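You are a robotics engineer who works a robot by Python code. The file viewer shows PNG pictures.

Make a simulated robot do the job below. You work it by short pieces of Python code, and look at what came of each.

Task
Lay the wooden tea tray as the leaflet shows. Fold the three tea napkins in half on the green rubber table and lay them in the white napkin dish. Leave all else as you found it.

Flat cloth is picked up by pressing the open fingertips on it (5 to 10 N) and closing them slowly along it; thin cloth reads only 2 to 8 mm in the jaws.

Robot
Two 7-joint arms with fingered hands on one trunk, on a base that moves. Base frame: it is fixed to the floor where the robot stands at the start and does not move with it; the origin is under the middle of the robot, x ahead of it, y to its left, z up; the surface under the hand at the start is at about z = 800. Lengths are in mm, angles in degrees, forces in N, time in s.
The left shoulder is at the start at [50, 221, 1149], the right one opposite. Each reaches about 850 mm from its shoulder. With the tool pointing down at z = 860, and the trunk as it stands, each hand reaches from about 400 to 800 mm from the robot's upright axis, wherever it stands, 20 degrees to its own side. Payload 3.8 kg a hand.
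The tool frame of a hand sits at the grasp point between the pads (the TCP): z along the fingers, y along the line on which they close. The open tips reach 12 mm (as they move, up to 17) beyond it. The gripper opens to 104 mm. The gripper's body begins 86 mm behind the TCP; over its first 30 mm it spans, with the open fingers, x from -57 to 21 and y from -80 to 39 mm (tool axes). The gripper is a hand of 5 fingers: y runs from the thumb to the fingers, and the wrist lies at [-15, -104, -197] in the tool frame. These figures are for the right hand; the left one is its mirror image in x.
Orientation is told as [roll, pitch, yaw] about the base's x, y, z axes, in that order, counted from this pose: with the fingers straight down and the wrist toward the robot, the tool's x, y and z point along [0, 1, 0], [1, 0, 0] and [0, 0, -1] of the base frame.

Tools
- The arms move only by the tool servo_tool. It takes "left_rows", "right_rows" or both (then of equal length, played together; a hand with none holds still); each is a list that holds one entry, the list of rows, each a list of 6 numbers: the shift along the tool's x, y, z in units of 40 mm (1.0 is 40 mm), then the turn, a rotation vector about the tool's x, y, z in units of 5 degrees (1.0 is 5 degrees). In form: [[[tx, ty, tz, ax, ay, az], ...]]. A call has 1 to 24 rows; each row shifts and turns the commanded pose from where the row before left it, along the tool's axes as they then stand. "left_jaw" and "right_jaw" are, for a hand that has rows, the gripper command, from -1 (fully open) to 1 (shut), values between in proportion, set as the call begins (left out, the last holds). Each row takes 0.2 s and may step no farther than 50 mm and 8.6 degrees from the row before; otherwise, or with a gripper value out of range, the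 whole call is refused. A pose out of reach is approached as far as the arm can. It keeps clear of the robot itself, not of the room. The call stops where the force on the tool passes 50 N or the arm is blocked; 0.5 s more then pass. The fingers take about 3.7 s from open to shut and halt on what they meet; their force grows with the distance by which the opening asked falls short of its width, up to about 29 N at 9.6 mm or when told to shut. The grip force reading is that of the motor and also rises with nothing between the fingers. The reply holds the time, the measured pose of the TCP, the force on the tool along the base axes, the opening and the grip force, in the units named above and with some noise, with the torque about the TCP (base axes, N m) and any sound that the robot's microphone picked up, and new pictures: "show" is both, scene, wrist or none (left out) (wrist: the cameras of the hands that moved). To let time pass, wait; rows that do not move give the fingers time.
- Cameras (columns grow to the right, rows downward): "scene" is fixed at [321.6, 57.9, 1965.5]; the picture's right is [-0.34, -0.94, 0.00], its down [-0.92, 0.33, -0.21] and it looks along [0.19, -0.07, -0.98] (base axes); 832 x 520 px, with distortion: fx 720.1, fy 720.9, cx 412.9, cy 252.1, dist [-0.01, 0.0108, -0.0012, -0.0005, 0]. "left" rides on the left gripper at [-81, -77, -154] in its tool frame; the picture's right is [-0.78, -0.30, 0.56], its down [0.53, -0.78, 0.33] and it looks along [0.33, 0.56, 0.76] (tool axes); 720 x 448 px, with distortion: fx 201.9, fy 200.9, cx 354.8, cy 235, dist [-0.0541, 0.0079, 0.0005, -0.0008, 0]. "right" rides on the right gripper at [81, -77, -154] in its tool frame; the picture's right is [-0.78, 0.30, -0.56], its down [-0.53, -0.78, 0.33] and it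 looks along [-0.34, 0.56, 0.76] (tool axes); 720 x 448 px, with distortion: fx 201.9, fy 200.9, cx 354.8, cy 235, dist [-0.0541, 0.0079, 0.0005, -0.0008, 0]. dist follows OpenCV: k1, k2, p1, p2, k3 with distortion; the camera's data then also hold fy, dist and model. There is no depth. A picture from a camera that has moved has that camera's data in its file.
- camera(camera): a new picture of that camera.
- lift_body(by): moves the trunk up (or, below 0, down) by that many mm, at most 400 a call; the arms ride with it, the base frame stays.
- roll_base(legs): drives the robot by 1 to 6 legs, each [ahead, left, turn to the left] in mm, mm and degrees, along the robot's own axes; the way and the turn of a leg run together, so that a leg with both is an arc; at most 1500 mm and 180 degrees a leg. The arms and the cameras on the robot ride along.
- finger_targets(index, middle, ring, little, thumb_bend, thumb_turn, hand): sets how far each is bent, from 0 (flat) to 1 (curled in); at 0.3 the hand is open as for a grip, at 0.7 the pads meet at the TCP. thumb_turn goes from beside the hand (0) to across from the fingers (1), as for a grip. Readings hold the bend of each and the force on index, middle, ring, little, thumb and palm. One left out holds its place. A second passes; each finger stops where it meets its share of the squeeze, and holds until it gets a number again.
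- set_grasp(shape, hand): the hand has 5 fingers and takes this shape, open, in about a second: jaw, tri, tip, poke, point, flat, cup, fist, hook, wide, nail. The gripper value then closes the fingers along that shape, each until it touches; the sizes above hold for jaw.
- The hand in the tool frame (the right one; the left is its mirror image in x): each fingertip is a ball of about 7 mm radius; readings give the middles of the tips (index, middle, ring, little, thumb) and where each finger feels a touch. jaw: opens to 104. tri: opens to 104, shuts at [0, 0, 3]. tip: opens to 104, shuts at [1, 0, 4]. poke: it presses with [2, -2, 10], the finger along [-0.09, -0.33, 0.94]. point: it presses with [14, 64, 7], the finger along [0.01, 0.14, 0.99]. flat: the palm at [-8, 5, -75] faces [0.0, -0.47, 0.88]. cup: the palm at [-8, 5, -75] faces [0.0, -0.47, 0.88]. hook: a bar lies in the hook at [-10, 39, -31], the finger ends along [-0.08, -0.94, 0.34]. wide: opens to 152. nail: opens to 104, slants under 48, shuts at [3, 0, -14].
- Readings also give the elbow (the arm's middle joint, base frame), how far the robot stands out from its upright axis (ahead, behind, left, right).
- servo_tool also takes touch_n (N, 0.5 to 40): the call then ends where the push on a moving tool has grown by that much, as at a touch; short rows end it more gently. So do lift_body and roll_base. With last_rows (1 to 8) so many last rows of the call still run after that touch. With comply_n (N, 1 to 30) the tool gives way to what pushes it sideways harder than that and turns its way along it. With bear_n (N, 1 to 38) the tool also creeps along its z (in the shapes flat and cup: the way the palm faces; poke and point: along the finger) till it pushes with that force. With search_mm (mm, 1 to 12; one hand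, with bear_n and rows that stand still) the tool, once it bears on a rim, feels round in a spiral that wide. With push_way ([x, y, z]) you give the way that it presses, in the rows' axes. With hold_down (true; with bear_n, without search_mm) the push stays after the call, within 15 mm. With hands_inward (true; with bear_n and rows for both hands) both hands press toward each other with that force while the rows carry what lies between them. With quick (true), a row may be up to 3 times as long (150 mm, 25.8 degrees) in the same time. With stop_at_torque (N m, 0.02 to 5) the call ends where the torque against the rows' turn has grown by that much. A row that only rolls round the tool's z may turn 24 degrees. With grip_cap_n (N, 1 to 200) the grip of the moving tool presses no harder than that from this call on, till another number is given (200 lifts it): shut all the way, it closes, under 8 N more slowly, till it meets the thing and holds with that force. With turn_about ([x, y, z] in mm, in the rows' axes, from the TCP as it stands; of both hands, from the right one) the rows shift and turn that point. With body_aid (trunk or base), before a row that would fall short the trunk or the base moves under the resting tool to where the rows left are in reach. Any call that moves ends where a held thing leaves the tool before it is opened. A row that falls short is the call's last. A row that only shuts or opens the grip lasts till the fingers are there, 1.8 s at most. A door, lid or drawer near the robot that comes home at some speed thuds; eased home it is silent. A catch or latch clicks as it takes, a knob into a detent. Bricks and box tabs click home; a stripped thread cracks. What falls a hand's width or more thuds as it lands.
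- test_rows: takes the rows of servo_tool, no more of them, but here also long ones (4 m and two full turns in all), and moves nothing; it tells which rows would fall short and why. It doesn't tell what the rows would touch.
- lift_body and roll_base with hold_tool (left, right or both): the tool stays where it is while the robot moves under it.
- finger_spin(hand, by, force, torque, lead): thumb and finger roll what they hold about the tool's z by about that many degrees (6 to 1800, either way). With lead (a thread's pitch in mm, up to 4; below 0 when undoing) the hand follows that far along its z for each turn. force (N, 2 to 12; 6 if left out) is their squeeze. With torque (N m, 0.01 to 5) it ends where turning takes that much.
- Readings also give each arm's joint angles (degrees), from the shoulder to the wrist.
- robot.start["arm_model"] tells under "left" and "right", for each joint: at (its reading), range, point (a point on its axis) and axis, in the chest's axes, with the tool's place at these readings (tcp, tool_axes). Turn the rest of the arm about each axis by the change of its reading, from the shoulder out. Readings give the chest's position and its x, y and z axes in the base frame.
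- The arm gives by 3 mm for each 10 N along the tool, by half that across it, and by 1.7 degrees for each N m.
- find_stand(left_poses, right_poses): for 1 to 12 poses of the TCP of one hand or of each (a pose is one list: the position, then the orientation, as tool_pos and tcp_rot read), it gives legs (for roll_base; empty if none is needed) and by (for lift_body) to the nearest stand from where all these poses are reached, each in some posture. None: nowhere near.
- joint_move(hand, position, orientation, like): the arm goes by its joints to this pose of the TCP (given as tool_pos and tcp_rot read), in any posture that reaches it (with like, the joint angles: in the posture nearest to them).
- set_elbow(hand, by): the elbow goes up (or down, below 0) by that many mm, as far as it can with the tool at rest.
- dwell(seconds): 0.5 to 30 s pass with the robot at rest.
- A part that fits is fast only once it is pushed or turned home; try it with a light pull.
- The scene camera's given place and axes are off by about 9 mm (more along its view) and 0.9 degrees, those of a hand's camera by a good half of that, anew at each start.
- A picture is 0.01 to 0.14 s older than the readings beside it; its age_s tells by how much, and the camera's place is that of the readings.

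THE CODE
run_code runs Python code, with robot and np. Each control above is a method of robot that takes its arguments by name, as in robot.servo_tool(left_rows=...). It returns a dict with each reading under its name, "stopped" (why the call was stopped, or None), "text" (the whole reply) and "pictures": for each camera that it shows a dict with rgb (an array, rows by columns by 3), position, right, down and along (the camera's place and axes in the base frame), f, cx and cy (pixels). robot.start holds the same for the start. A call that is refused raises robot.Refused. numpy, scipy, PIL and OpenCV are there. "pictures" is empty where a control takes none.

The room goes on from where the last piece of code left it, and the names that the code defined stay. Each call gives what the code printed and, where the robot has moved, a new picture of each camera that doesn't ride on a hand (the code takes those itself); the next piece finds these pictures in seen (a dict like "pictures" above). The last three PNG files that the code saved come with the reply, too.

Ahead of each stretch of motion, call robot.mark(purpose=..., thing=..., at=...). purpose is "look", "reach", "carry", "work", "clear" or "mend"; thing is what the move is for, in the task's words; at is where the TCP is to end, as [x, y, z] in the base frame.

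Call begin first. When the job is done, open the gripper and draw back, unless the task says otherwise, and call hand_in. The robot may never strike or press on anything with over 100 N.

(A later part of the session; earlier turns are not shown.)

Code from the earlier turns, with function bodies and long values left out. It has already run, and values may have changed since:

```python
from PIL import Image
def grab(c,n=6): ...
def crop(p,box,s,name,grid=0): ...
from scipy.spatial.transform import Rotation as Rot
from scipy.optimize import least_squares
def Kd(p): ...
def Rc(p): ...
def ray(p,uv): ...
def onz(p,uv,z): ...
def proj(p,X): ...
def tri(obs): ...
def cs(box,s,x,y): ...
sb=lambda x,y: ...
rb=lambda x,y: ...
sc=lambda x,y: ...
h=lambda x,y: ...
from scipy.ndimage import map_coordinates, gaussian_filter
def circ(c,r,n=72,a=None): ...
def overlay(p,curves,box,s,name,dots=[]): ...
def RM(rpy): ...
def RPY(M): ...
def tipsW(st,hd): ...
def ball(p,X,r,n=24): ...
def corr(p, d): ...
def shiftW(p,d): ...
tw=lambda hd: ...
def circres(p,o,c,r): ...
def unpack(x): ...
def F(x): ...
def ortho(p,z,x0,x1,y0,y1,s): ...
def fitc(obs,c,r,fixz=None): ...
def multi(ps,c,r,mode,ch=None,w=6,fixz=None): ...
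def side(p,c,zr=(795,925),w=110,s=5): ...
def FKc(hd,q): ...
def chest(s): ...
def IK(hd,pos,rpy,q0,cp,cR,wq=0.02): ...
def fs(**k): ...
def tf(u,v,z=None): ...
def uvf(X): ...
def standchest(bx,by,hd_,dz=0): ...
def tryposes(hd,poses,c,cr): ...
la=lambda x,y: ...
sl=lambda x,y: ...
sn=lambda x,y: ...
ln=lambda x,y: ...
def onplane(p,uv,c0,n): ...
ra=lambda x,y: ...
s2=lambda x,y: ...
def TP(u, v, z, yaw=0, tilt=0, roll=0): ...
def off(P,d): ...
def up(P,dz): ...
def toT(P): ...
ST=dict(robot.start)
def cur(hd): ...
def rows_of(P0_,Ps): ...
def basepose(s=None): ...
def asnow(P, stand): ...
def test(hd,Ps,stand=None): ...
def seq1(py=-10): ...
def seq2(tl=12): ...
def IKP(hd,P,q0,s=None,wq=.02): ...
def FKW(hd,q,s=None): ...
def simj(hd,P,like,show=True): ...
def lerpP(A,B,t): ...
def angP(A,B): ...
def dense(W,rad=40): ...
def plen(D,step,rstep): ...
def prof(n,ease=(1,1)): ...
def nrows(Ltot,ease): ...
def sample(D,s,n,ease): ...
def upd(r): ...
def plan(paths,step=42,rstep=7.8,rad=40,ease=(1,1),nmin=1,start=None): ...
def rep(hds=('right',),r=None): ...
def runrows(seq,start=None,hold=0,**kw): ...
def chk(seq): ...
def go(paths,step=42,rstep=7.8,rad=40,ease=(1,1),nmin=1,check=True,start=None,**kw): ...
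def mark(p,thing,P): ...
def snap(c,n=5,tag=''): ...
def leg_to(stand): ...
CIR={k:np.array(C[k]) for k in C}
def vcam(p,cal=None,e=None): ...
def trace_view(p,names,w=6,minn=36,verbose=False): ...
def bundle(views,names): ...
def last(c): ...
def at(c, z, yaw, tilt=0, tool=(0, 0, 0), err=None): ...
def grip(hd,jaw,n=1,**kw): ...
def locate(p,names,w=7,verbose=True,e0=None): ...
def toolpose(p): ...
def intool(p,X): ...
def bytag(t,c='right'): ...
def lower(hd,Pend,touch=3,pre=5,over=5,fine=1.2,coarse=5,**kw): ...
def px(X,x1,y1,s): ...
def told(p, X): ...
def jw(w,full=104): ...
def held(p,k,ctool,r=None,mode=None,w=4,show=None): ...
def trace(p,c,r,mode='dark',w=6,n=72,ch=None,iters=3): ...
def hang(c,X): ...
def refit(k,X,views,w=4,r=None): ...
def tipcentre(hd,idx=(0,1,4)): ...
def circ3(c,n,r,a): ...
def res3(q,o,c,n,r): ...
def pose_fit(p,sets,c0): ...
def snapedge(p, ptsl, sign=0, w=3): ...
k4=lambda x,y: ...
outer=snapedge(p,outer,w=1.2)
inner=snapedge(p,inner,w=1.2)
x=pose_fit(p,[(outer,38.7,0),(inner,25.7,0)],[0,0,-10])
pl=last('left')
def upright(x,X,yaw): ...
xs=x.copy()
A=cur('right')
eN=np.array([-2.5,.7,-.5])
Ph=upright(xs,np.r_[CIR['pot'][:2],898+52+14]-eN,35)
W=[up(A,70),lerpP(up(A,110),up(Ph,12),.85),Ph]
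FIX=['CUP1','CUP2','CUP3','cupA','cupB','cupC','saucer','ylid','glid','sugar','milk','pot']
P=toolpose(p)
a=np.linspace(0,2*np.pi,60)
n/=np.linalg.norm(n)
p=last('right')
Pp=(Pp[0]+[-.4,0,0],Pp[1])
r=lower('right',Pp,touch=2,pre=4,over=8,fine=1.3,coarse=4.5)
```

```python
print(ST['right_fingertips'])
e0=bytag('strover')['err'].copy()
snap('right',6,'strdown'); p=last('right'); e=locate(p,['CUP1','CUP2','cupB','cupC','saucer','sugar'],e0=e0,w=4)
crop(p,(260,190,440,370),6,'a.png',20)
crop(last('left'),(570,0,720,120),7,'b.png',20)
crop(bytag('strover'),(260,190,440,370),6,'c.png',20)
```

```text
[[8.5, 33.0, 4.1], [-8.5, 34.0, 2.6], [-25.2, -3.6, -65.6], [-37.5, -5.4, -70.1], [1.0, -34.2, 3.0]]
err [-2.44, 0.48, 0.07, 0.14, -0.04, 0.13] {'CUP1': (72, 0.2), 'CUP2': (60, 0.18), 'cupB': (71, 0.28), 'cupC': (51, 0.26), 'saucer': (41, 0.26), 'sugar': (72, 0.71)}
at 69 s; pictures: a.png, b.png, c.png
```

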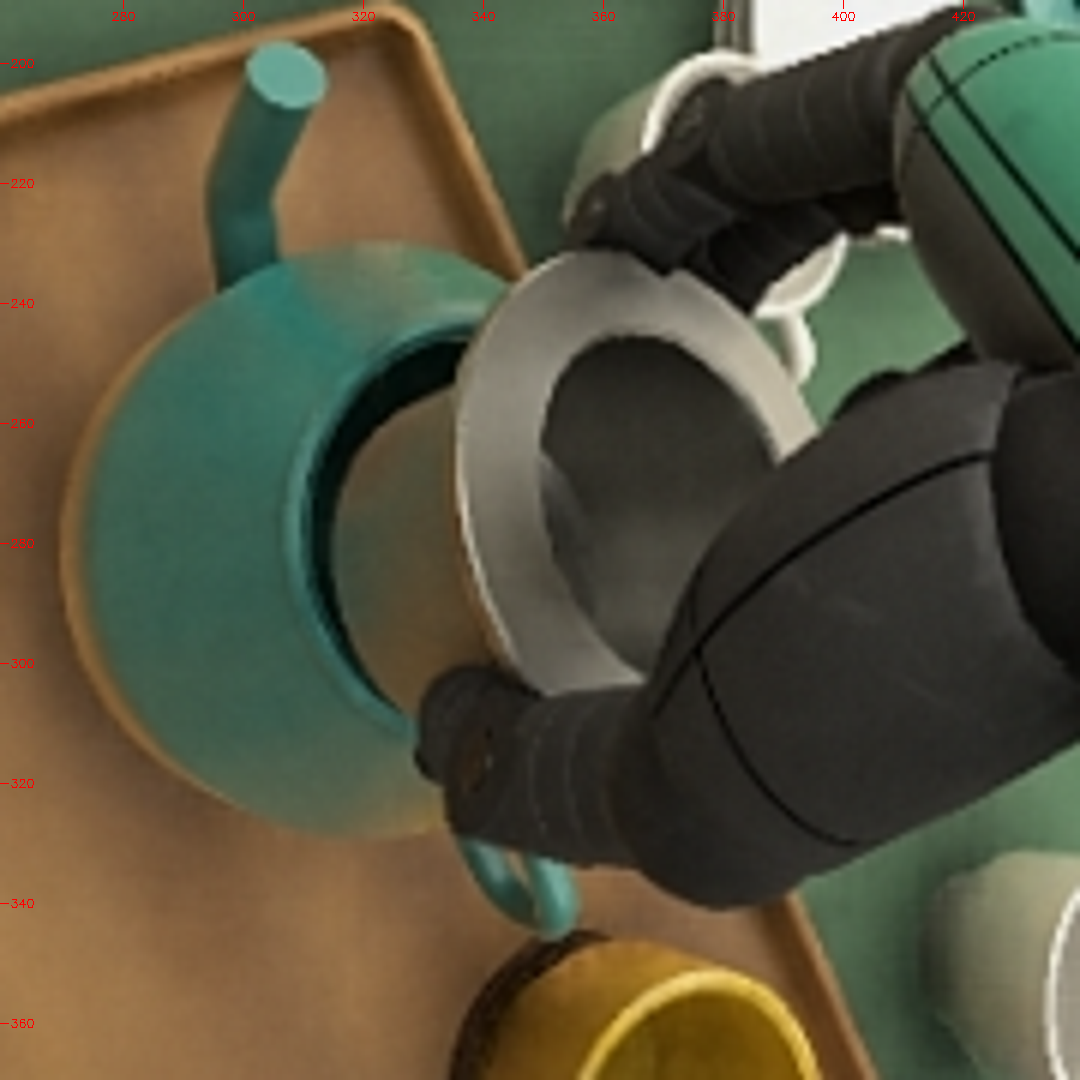

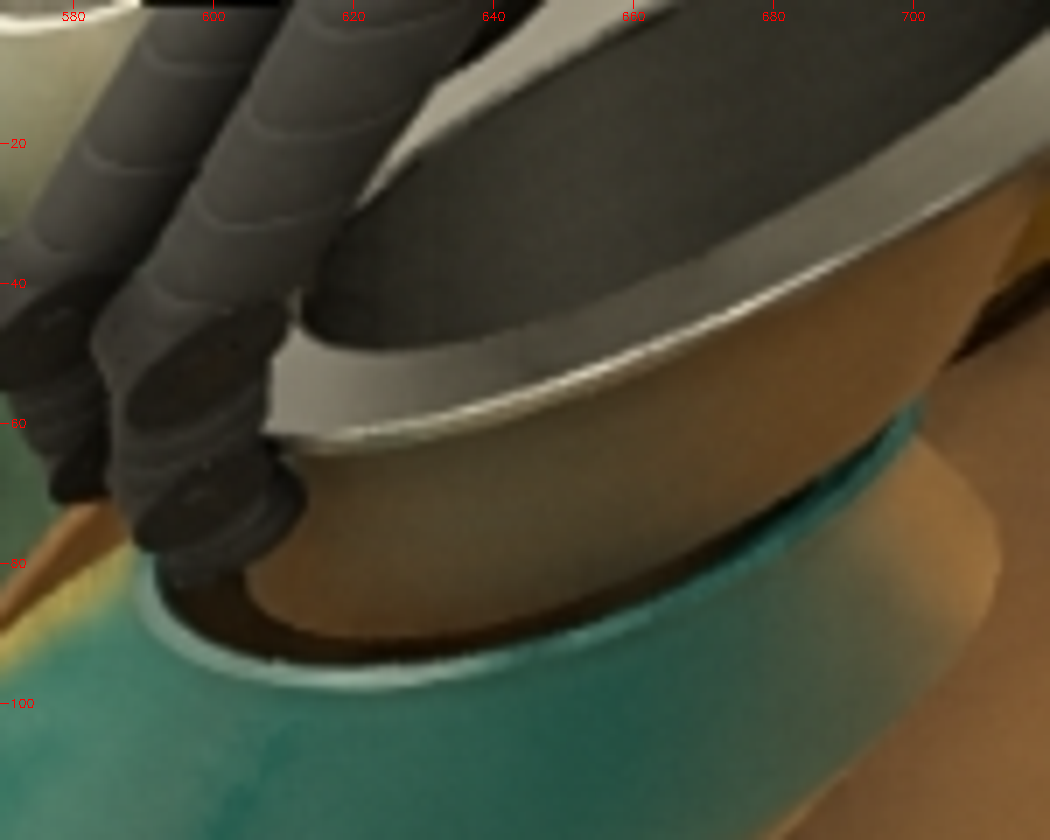

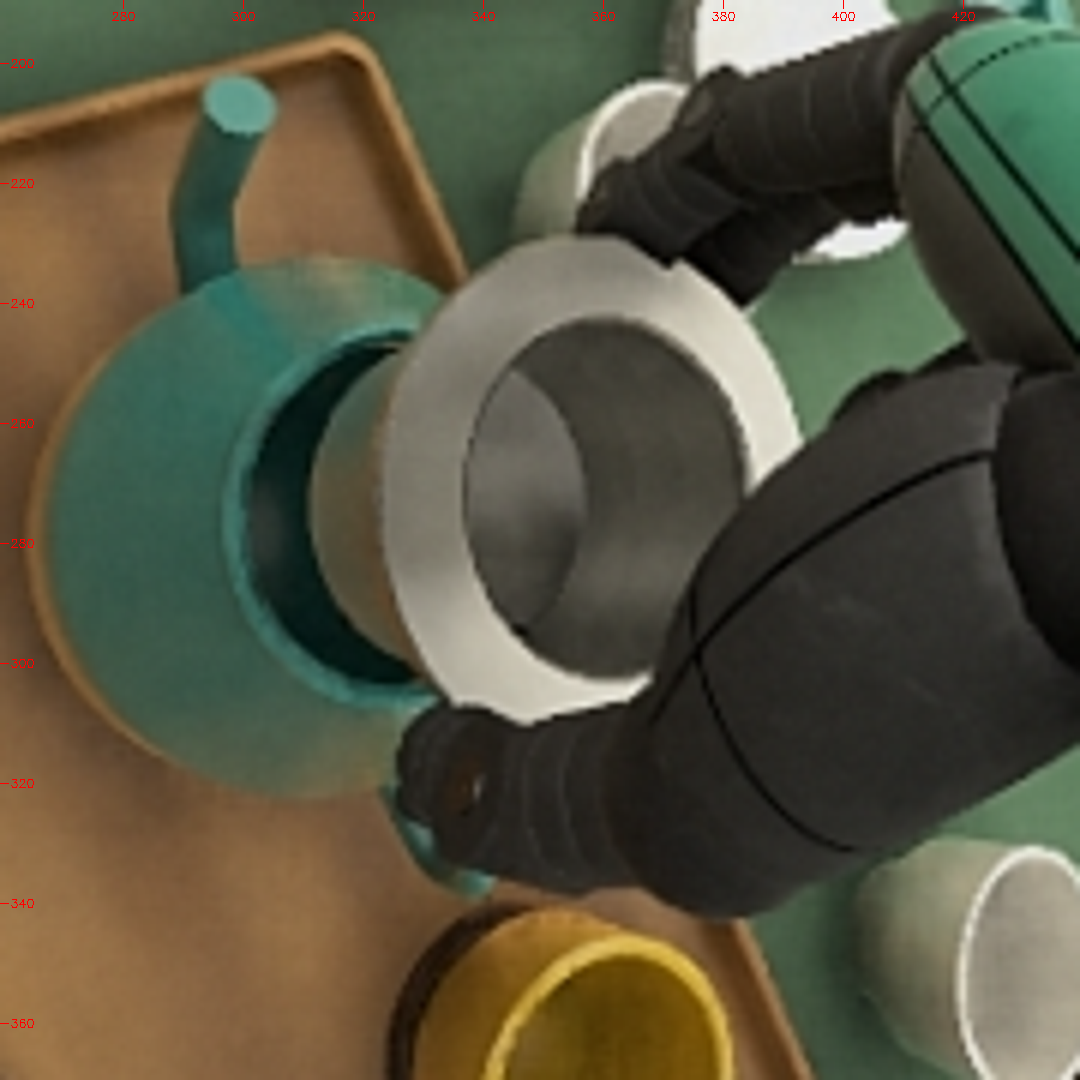

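```python
k6=lambda x,y:cs((260,190),6,x,y); k7=lambda x,y:cs((570,0),7,x,y)
def world_fit(sets,c0):
    def f(x):
        n=np.array([x[3],x[4],-1.]); n/=np.linalg.norm(n)
        return np.concatenate([res3(q,np.array(o),x[:3]+(x[5] if dz is None else dz)*n,n,(x[6] if r is None else r)) for q,o,r,dz in sets]+[x[3:5]*.3,[(x[5]-51.5)*.3,(x[6]-29)*.5]])
    s=least_squares(f,np.r_[c0,0,0,51.5,29],loss='soft_l1',f_scale=.4,x_scale=[1,1,1,.02,.02,1,1]); x=s.x; n=np.array([x[3],x[4],-1.]); n/=np.linalg.norm(n)
    print('top',x[:3],'bottom',x[:3]+x[5]*n,'tilt',np.degrees(np.arctan(x[3:5])),'h,r',x[5:],'rms',round(float(np.std(s.fun)),2)); return x[:3],n
pr=last('right'); pl_=last('left'); qr=vcam(pr); ql=vcam(pl_)
o_out=[k6(*u) for u in [(590,251),(550,260),(510,287),(478,332),(459,385),(454,440),(458,500),(472,570),(495,635),(720,292),(765,345),(800,400)]]
o_in=[k6(*u) for u in [(635,335),(595,342),(565,368),(547,405),(540,455),(545,515),(562,570),(592,630),(625,665),(685,352),(725,385),(755,420),(773,455)]]
o_bot=[k6(*u) for u in [(395,413),(365,440),(343,480),(333,530),(335,590),(352,645),(380,690)]]
l_in=[k7(*u) for u in [(302,305),(315,335),(350,349),(420,350),(500,338),(600,305),(700,263),(800,210),(900,147),(1000,70),(330,235),(430,148),(530,83),(640,20)]]
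l_bot=[k7(*u) for u in [(248,590),(275,617),(330,634),(420,638),(520,623),(620,591),(720,542),(810,482),(880,425)]]
ctop,nd=world_fit([(qr,o_out,38.7,1),(qr,o_in,25.7,0),(qr,o_bot,None,None),(ql,l_in,25.7,0),(ql,l_bot,None,None)],[498,-170,945])
print('pot',CIR['pot']); P=toolpose(pr); ct=(ctop-P[0])@P[1]; nt=nd@P[1]; print('tool',ct,np.degrees(nt[:2]/nt[2]))
# before
pb=bytag('strover'); qb=vcam(pb)
b_out=[k6(*u) for u in [(590,237),(530,243),(470,277),(425,330),(395,395),(382,470),(386,560),(408,640),(440,695),(715,290),(765,355),(795,420)]]
b_in=[k6(*u) for u in [(605,318),(550,328),(505,365),(475,420),(463,490),(470,560),(497,620),(545,662),(600,678),(660,335),(710,385),(740,445),(748,490)]]
b_bot=[k6(*u) for u in [(385,360),(350,390),(322,440),(311,500),(320,560),(345,610),(385,650)]]
world_fit([(qb,b_out,38.7,1),(qb,b_in,25.7,0),(qb,b_bot,None,None)],[498,-170,965])
o,c1,r1=trace(qr,CIR['pot'][:3],31.8,'rise',w=3,n=120,iters=1); print('pot inner',len(o),c1,r1)
o,c1,r1=trace(ql,CIR['pot'][:3],34.3,'bright',w=3,n=120); print('pot rim L',len(o),c1,r1)
a=np.linspace(0,2*np.pi,60)
overlay(qr,[circ(CIR['pot'][:3],32),circ3(ctop,nd,38.7,a),circ3(ctop+51.5*nd,nd,29,a)],(260,190,440,370),5,'a.png')
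overlay(ql,[circ(CIR['pot'][:3],32),circ3(ctop,nd,38.7,a),circ3(ctop+51.5*nd,nd,29,a)],(570,0,720,120),6,'b.png')
```

```text
top [ 502.2 -173.9  943.5] bottom [ 491.8 -176.   897.7] tilt [-12.9  -2.7] h,r [47.  28.1] rms 0.68
pot [ 499.1 -171.1  898.1   34.3]
tool [ -8.9   1.4 -15.3] [ 6.7 -5. ]
top [ 499.6 -171.7  963.4] bottom [ 500.1 -170.5  917.2] tilt [0.6 1.5] h,r [46.3 28.5] rms 0.58
pot inner 58 [ 498.8 -170.5  898.1] 32.276758060210156
pot rim L 56 [ 497.3 -172.9  898.1] 35.33741072033018
at 69 s; pictures: a.png, b.png
```

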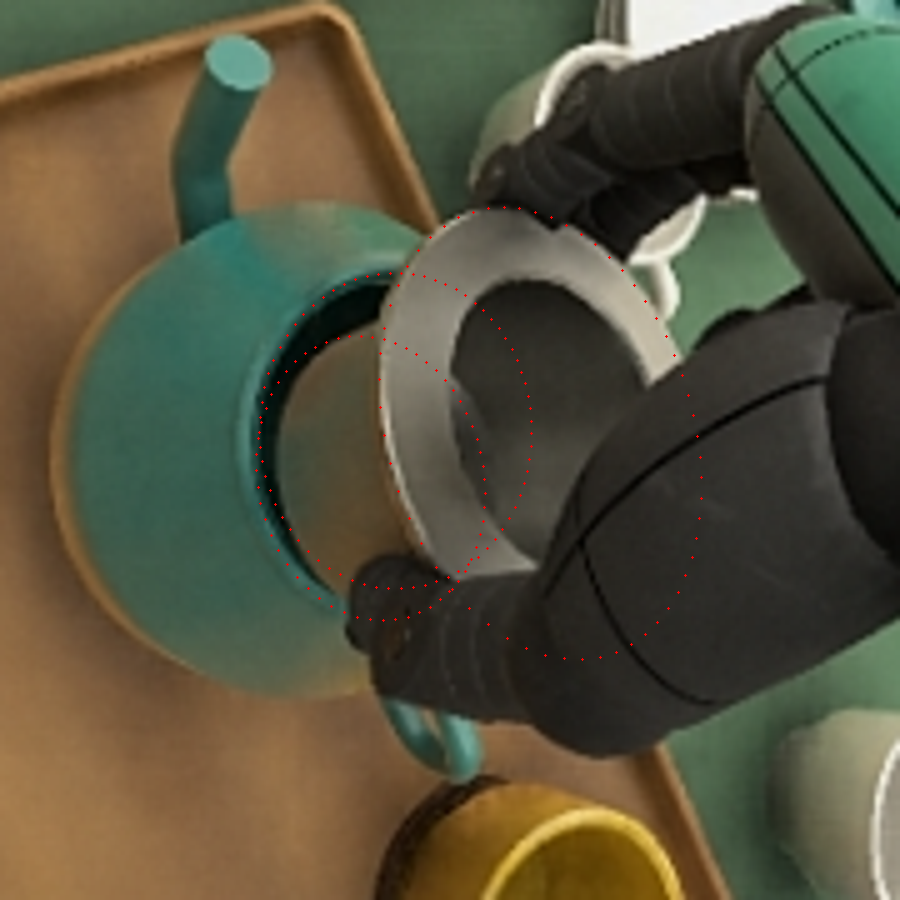

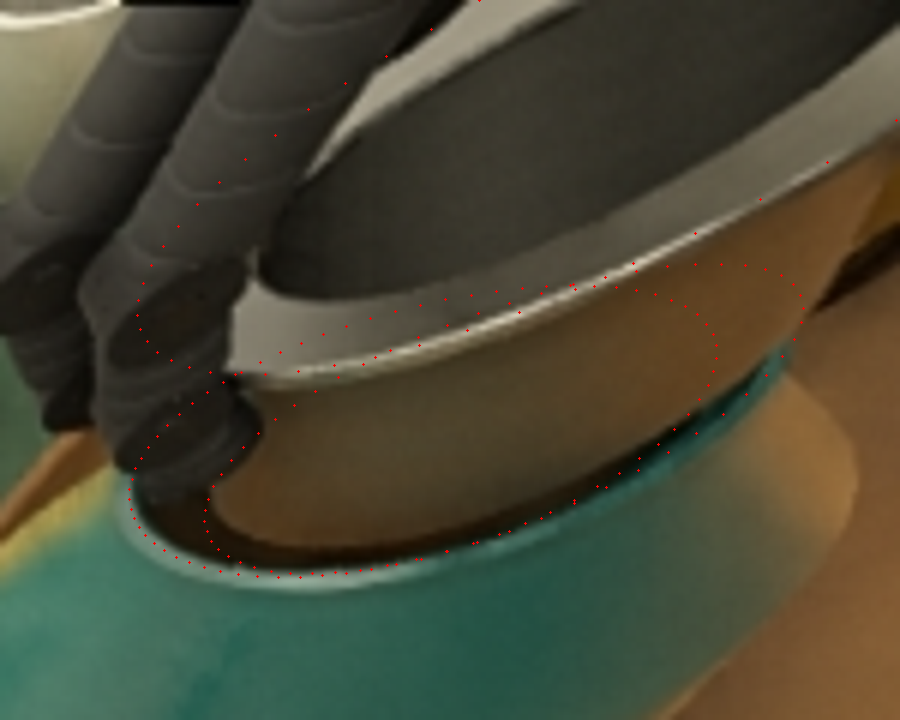

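```python
xs=np.r_[ct,nt[:2]/nt[2]]; p=last('right'); A=cur('right')
tgt=told(p,[498.8,-170.6,898+52+3]); Pp=upright(xs,tgt,42); print(toT(A),toT(Pp))
W=[up(lerpP(A,Pp,.15),4),Pp]
print(test('right',W+[up(Pp,-30)]).split('\n')[0])
mark('mend','strainer',Pp)
r=go({'right':W},step=6,rstep=4,rad=3); print(ST['right_fingertips'],r.get('right_touch'))
snap('right',6,'str2'); pr=last('right'); e=locate(pr,['CUP1','CUP2','cupB','cupC','saucer','sugar'],e0=p['err'],w=4)
snap('left',6,'str2'); last('left')['err']=pl['err'].copy(); qr=vcam(pr); ql=vcam(last('left'))
P=toolpose(pr); ctop=P[0]+P[1]@ct; nd=P[1]@nt; print(ctop,nd*57.3)
cv=[circ(CIR['pot'][:3],32),circ3(ctop,nd,38.7,a),circ3(ctop,nd,25.7,a),circ3(ctop+47*nd,nd,28.1,a)]
overlay(qr,cv,(260,190,440,370),6,'a.png'); overlay(ql,cv,(570,0,720,120),7,'b.png')
Image.fromarray(side(ql,CIR['pot'],zr=(840,990),w=70,s=6)).save('c.png')
```

```text
[520.  -78.6 927.9  34.4  -8.   -3.9] [518.7 -75.2 936.6  42.3   4.9  -6.7]
right hand would fall short: row 2, 3 (row 2: joint 4 at its end (1 is at the shoulder); short by 2.0 mm and 5.0 degrees; the last pose is in reach with the trunk moved by 50.0 mm; with body_aid the robot looks for a place from which the rows are in reach)
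NOT MOVED: right hand would fall short: row 5 (row 5: joint 4 at its end (1 is at the shoulder); short by 2.0 mm and 3.0 degrees; the last pose is in reach with the trunk moved by 50.0 mm; with body_aid the robot looks for a place from which the rows are in reach)
Traceback (most recent call last):
  File "code47", line 7, in <module>
    r=go({'right':W},step=6,rstep=4,rad=3); print(ST['right_fingertips'],r.get('right_touch'))
  File "code18", line 63, in go
    if 'short' in t and 'would fall short' in t: print('NOT MOVED:',t); raise RuntimeError('short')
                                                                        ^^^^^^^^^^^^^^^^^^^^^^^^^^^
RuntimeError: short
at 69 s; pictures: scene
```

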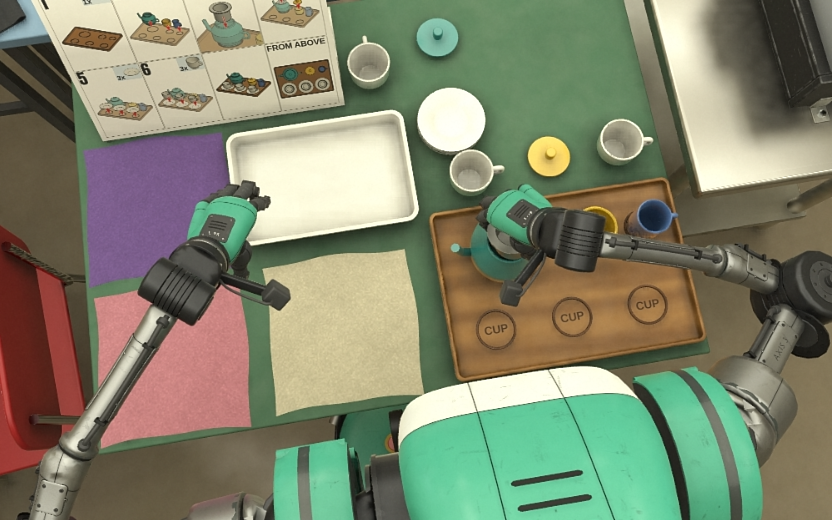

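```python
for yw in (52,58,64,70):
    Pp=upright(xs,tgt,yw); W=[up(lerpP(A,Pp,.1),4),Pp]; t=test('right',W+[up(Pp,-30),up(Pp,20)]).split('\n')[0]; print(yw,t)
    if 'every' in t: break
Pp=upright(xs,tgt,yw+4)
# interpolate about the strainer's own bottom centre so that it does not sweep
cb=ct+47*nt; Ps=[]
for t in (.06,.22,.45,.7,.9,1):
    M=lerpP(A,Pp,t)[1]; b0=A[0]+A[1]@cb; b1=Pp[0]+Pp[1]@cb; b=b0+(b1-b0)*t; b[2]=b0[2]+(b1[2]-b0[2])*min(1,t*3+.25); Ps.append((b-M@cb,M))
print(chk({'right':Ps}))
mark('mend','strainer',Pp)
r=runrows({'right':Ps}); print(ST['right_fingertips'],r.get('right_touch'))
snap('right',6,'str2'); pr=last('right'); e=locate(pr,['CUP1','CUP2','CUP3','cupA','cupB','cupC','saucer','sugar'],e0=p['err'],w=4)
snap('left',6,'str2'); last('left')['err']=pl['err'].copy(); qr=vcam(pr); ql=vcam(last('left'))
P=toolpose(pr); ctop=P[0]+P[1]@ct; nd=P[1]@nt; print(ctop,nd*57.3)
cv=[circ(CIR['pot'][:3],32),circ3(ctop,nd,38.7,a),circ3(ctop,nd,25.7,a),circ3(ctop+47*nd,nd,28.1,a)]
overlay(qr,cv,(260,190,440,370),6,'a.png'); overlay(ql,cv,(570,0,720,120),7,'b.png')
Image.fromarray(side(ql,CIR['pot'],zr=(840,990),w=70,s=6)).save('c.png')
```

```text
52 every row is in reach
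every row is in reach
right T [517.6 -76.6 936.2  56.2   5.   -6.2] F [ 0.5 -0.3 -0.1] w 53.0 gf 9.4 ff [4.7, 6.2, 0.0, 0.1, 10.6, 0.0] q [52, 68, -49, 143, 63, -61, 13]
t 70.2 stopped: None {'right_touch': [[7.9, 34.8, -12.2], [-7.7, 33.1, -0.3], None, None, [-0.1, -34.6, -16.7]], "right joints allow a turn about the tool's z of": [0.0, -210.0]}
[[8.5, 33.0, 4.1], [-8.5, 34.0, 2.6], [-25.2, -3.6, -65.6], [-37.5, -5.4, -70.1], [1.0, -34.2, 3.0]] [[7.9, 34.8, -12.2], [-7.7, 33.1, -0.3], None, None, [-0.1, -34.6, -16.7]]
err [-1.79, 1.86, -0.04, 0.23, 0.2, 0.16] {'CUP1': (72, 0.24), 'CUP2': (40, 0.35), 'cupB': (40, 0.19), 'saucer': (36, 0.77), 'sugar': (38, 0.71)}
[ 499.6 -169.4  952.4] [ -0.5   0.6 -57.3]
at 70 s; pictures: scene, a.png, b.png, c.png
```

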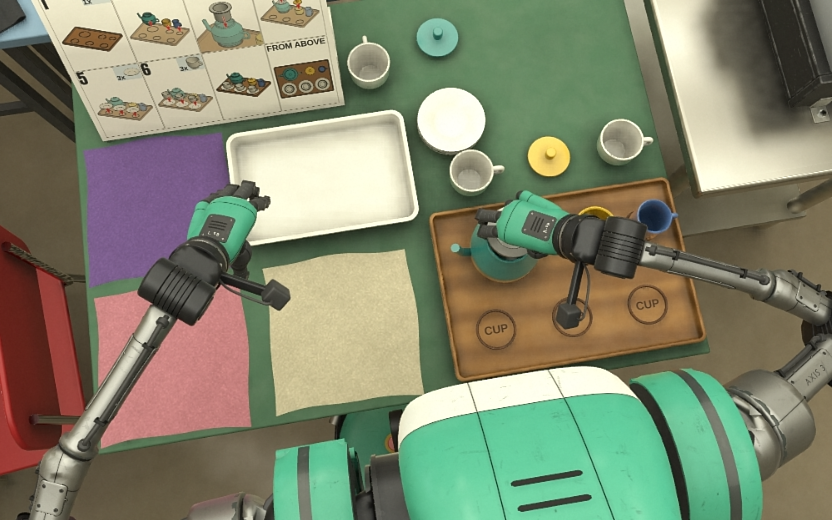

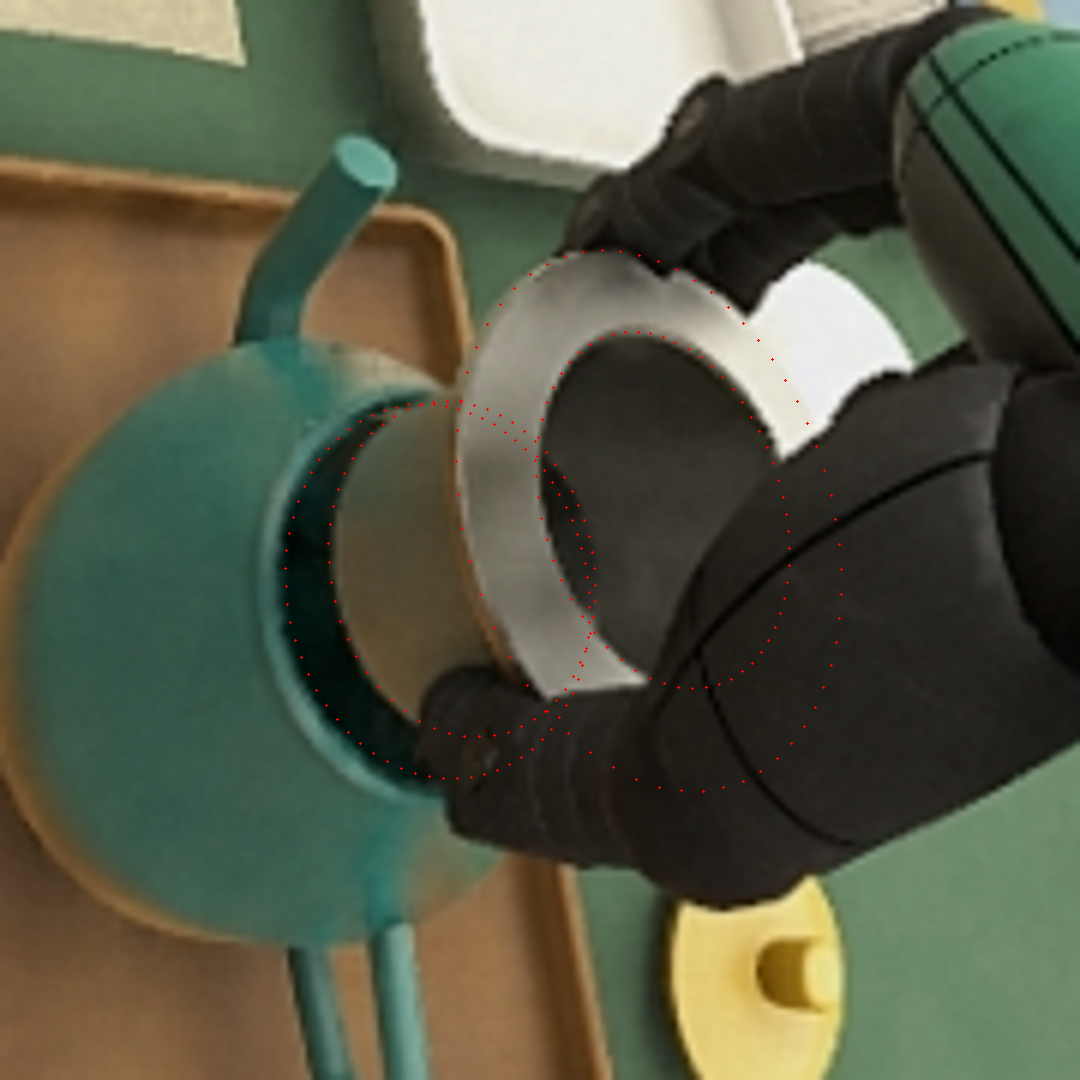

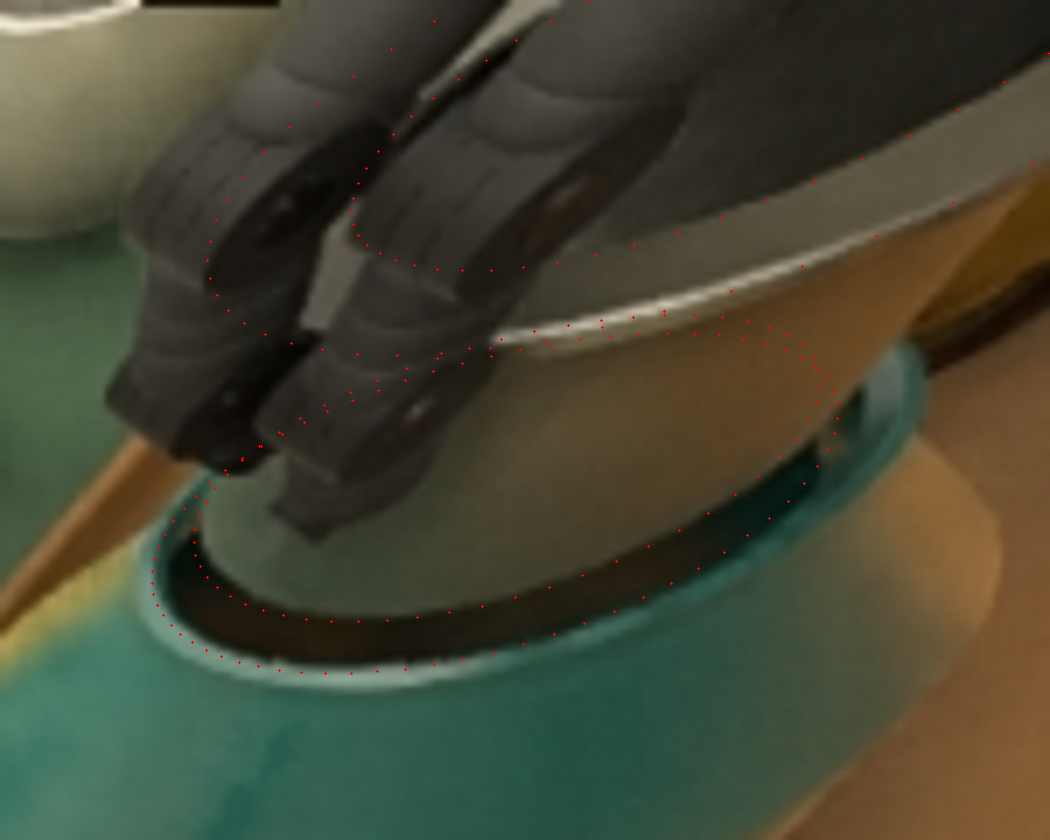

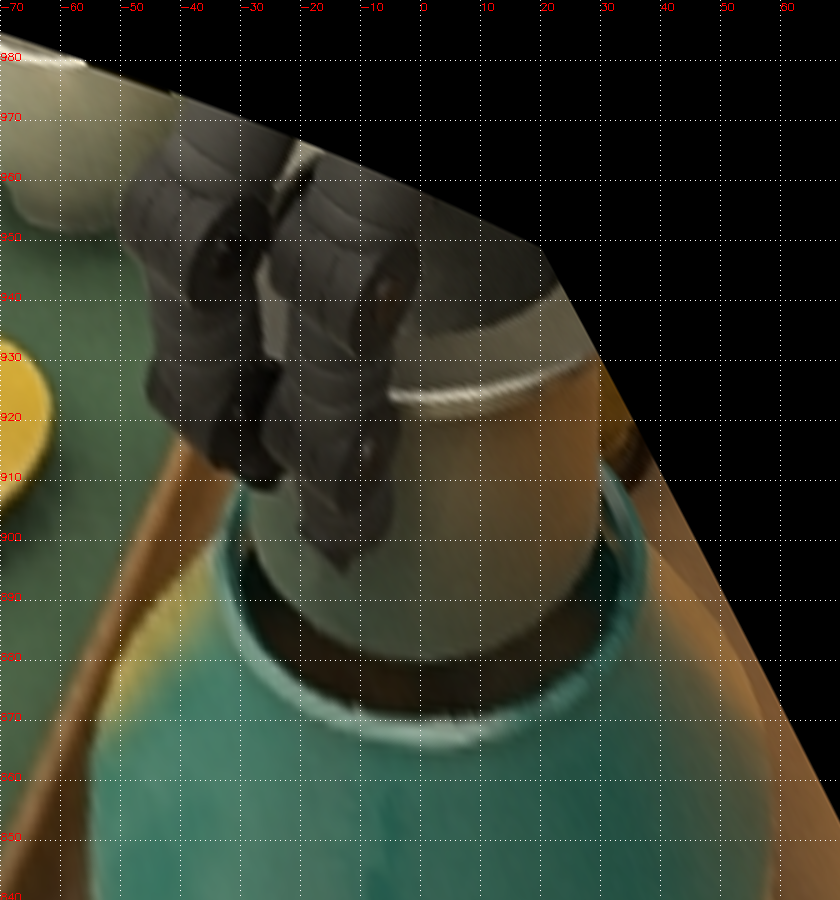

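```python
A=cur('right'); B=(A[0]+[-.8,-1.4,0],A[1])
Ps=[up(B,-z_) for z_ in np.cumsum([1,2,1.5,1.5,1.5,1.5,2,2.5,2.5,2.5,2,1.5,1.2,1.2,1.2,1.2,1.2,1.2])]
mark('carry','strainer',up(B,-25))
r=runrows({'right':Ps},touch_n=1.8); print(ST['right_fingertips'],r.get('right_touch'),ST['right_torque'])
snap('left',5,'str3'); last('left')['err']=pl['err'].copy(); snap('right',4,'str3'); last('right')['err']=pr['err'].copy()
Image.fromarray(side(vcam(last('left')),CIR['pot'],zr=(840,990),w=70,s=6)).save('c.png'); crop(last('right'),(260,190,440,370),5,'a.png')
```

```text
right T [517.2 -78.1 910.1  56.1   4.8  -6.2] F [ 0.3 -0.3  0.4] w 52.8 gf 8.8 ff [4.7, 6.3, 0.0, 0.0, 11.3, 0.0] q [48, 68, -51, 142, 58, -58, 12]
t 74.4 stopped: stopped in row 18 (right hand): the force on the tool changed by as much as was asked; the commanded pose now lies on the row's line, as far along as the tool got {'right_touch': [[7.9, 34.6, -12.1], [-8.0, 33.3, -2.0], None, None, [0.9, -34.7, -17.4]], "right joints allow a turn about the tool's z of": [0.0, -210.0], 'stopped in row 18 (right hand)': "the force on the tool changed by as much as was asked; the commanded pose now lies on the row's line, as far along as the tool got"}
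[[8.5, 33.0, 4.1], [-8.5, 34.0, 2.6], [-25.2, -3.6, -65.6], [-37.5, -5.4, -70.1], [-0.3, -33.8, 2.3]] [[7.9, 34.6, -12.1], [-8.0, 33.3, -2.0], None, None, [0.9, -34.7, -17.4]] [-0.01, 0.08, 0.04]
at 74 s; pictures: scene, c.png, a.png
```

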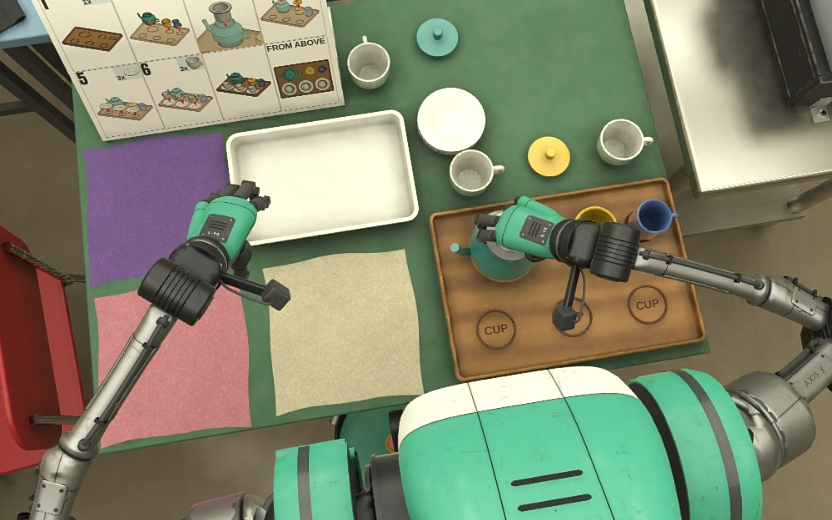

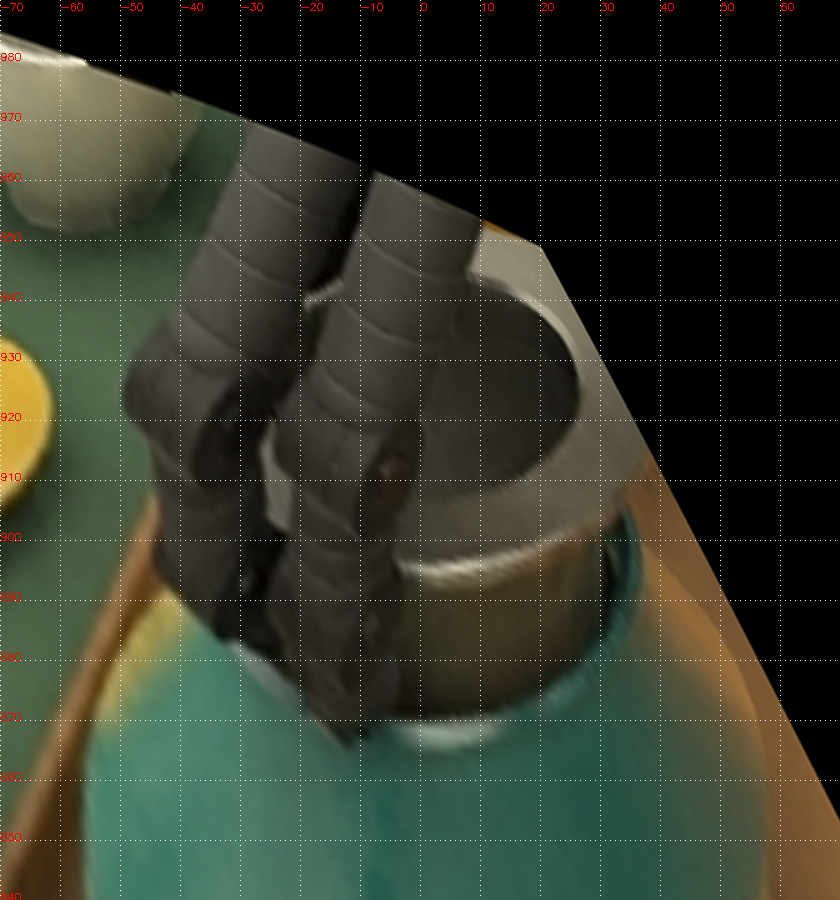

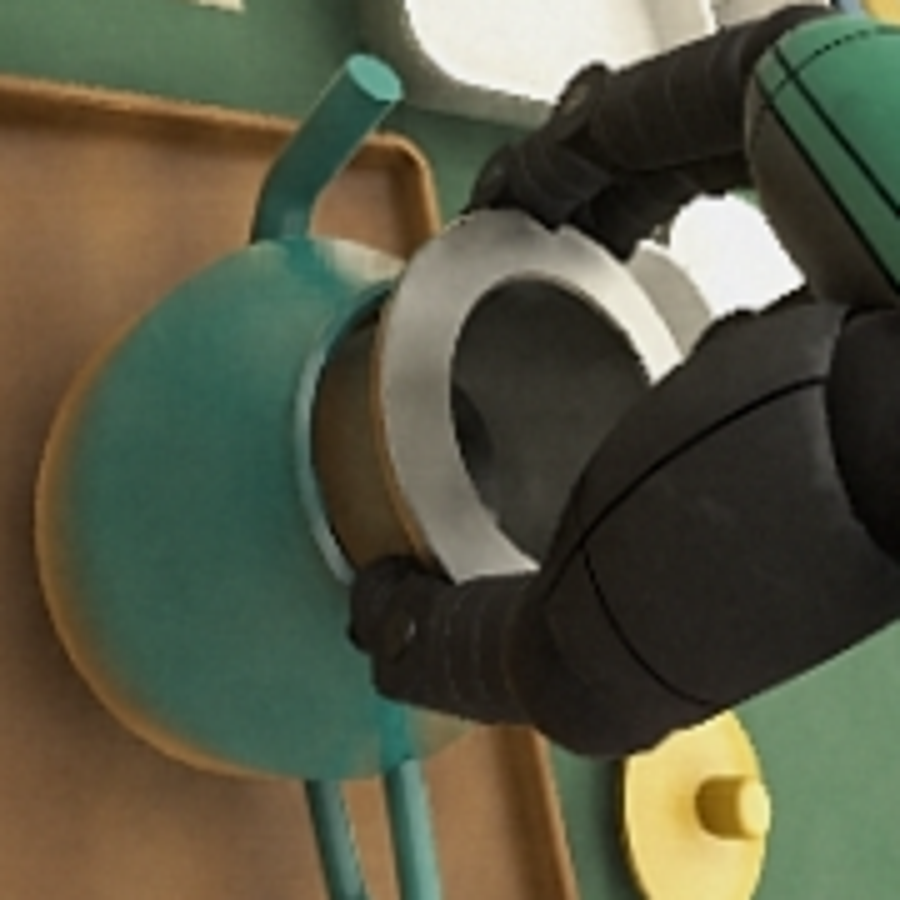

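```python
A=cur('right')
mark('clear','strainer',up(A,1))
r=runrows({'right':[up(A,.8)]},hold=5,right_jaw=jw(94)); print(ST['right_fingertips'])
snap('left',5,'str4'); last('left')['err']=pl['err'].copy(); snap('right',4,'str4'); last('right')['err']=pr['err'].copy()
Image.fromarray(side(vcam(last('left')),CIR['pot'],zr=(840,990),w=70,s=6)).save('c.png'); crop(last('right'),(260,190,440,370),5,'a.png')
```

```text
right T [517.2 -78.1 910.2  56.1   4.9  -6.2] F [ 0.3 -0.2  0.3] w 94.3 gf 0.0 ff [0.0, 0.0, 0.1, 0.0, 0.0, 0.0] q [48, 69, -51, 142, 58, -57, 12]
t 76.8 stopped: None {'left_mean force': [0.1, -0.11, 0.06], 'right_mean force': [0.38, -0.16, 0.32], "right joints allow a turn about the tool's z of": [0.0, -210.0]}
[[8.0, 54.5, 4.0], [-8.7, 54.1, 4.5], [-24.6, -7.1, -56.1], [-36.0, -7.8, -61.8], [0.2, -54.8, 3.5]]
at 77 s; pictures: scene, c.png, a.png
```

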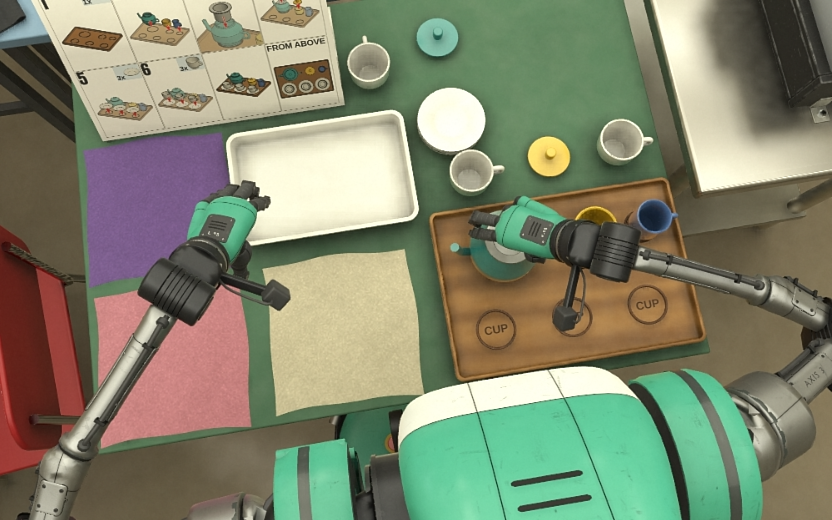

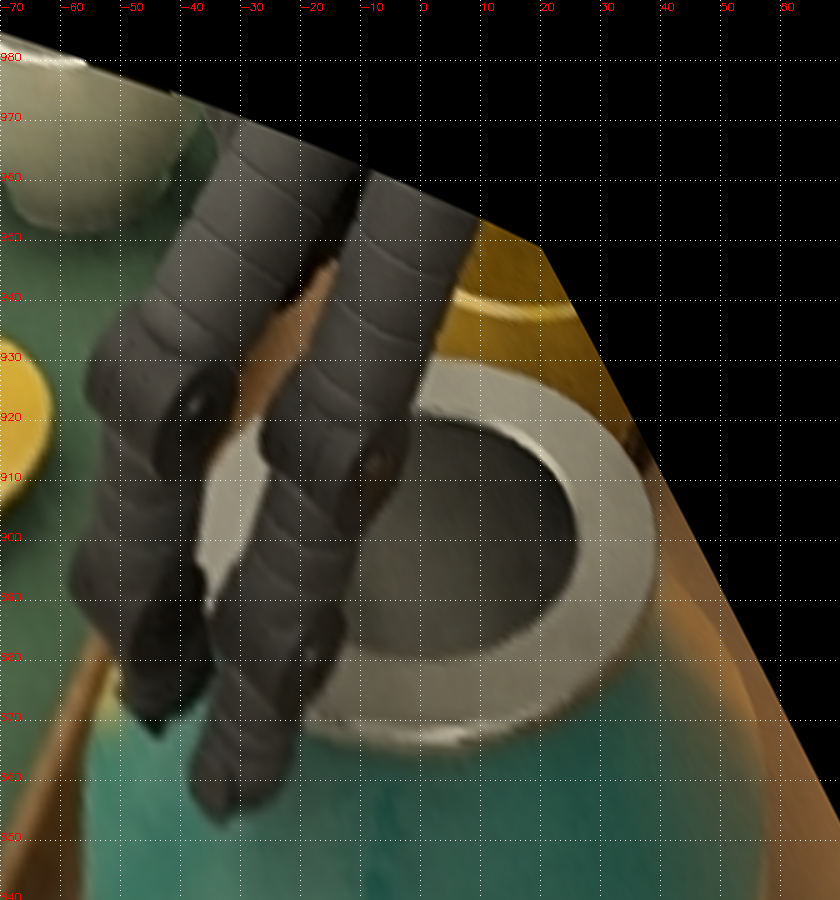

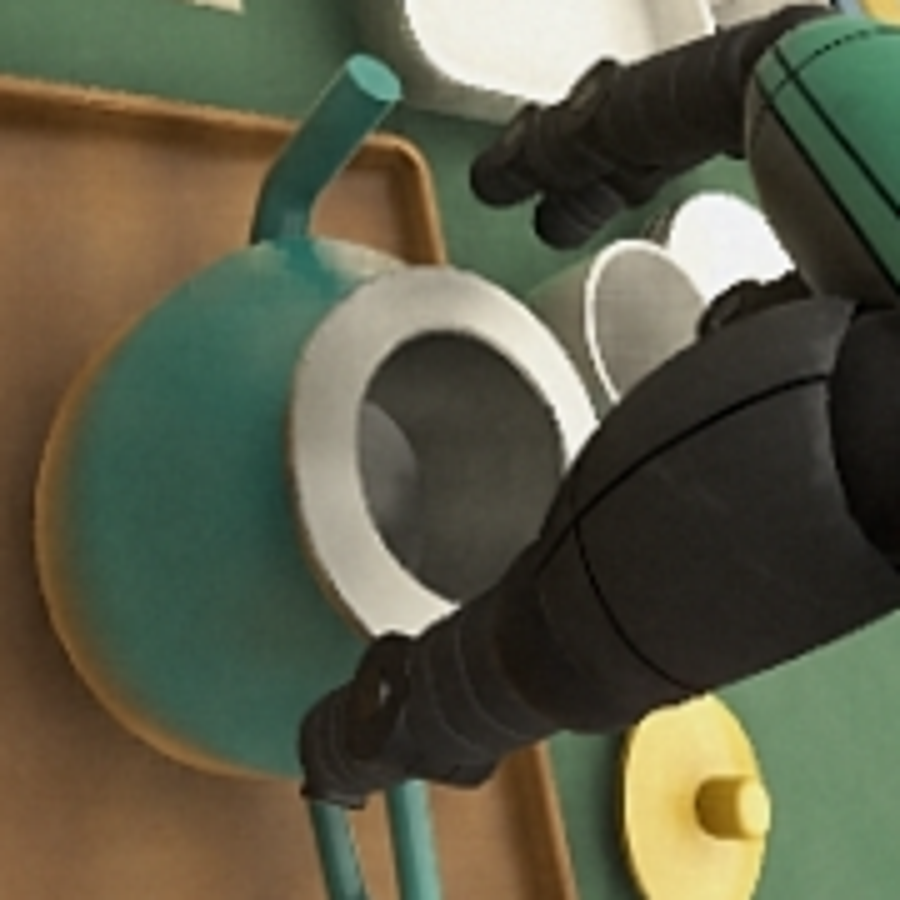

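```python
A=cur('right')
print('chest front',[uvf(onz(vcam(last('scene')),(545,367),z)) for z in (1100,1200)])
Ph=TP(865,-55,955,18)
mark('reach','teapot lid',TP(921,-41,832))
r=go({'right':[(A[0]+[12,0,45],A[1]),Ph]},rad=25,right_jaw=jw(42))
r=upd(robot.lift_body(by=-80)); rep(['right','left'],r); print(ST['chest position'],ST['chest axes'],ST['trunk travel left (down, up)'])
snap('right',5,'overglid'); p=last('right'); snap('scene',5,'overglid')
FIX=['cupA','cupB','cupC','saucer','ylid','glid']
e=locate(p,FIX,e0=[.4,4,-.7,0,0,.2],w=5)
overlay(vcam(p),[circ(CIR[k][:3],CIR[k][3]) for k in FIX],(0,0,720,448),2.2,'a.png',list(p['ob'].values()))
CIR['strainer0']=CIR['strainer'].copy()
CIR['strainer']=refit('strainer',[499,-171,901],[last('scene')])
t_=told(p,CIR['glid']); print(test('right',[at(t_,870,15),at(t_,830,15),at(t_,890,15),TP(600,-70,950,60),TP(523,-81,945,75),TP(523,-81,915,75)]).split('\n')[0])
```

```text
chest front [array([315.6, -59.8]), array([313.8, -40.3])]
right T [864.4 -52.9 955.5  18.3  -0.   -0.2] F [0.1 0.1 0.2] w 41.6 gf 0.0 ff [0.1, 0.0, 0.1, 0.0, 0.0, 0.0] q [83, 12, -55, 50, 50, -67, 12]
t 79.7 stopped: None {"right joints allow a turn about the tool's z of": [60.0, -30.0]}
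right T [863.5 -53.2 877.4  18.2   0.2  -0.2] F [0.1 0.  0.1] w 41.6 gf 0.1 ff [0.0, 0.0, 0.0, 0.0, 0.0, 0.0] q [77, 9, -34, 65, 32, -80, 9]
left T [552.1 290.3 931.8 -19.9   0.4   0.2] F [ 0.1 -0.3 -0.3] w 103.7 gf 0.1 ff [0.0, 0.0, 0.0, 0.0, 0.0, 0.0] q [63, 106, -37, 141, 92, -55, 24]
t 81.3 stopped: None {}
[183.3, -12.1, 1070.2] [[0.9553, -0.1669, -0.244], [0.172, 0.9851, -0.0001], [0.2404, -0.0419, 0.9698]] [-149.0, 308.0]
err [-0.33, 4.19, -0.49, -0.27, 0.07, 0.13] {'cupC': (71, 0.19), 'saucer': (55, 0.18), 'glid': (58, 0.18)}
  scene 90 [ 498.5 -173.3  901. ] 38.6
strainer [ 498.5 -173.3  901.    38.6] [521.2 -83.2] 0.08
every row is in reach
at 81 s; pictures: scene, a.png
```

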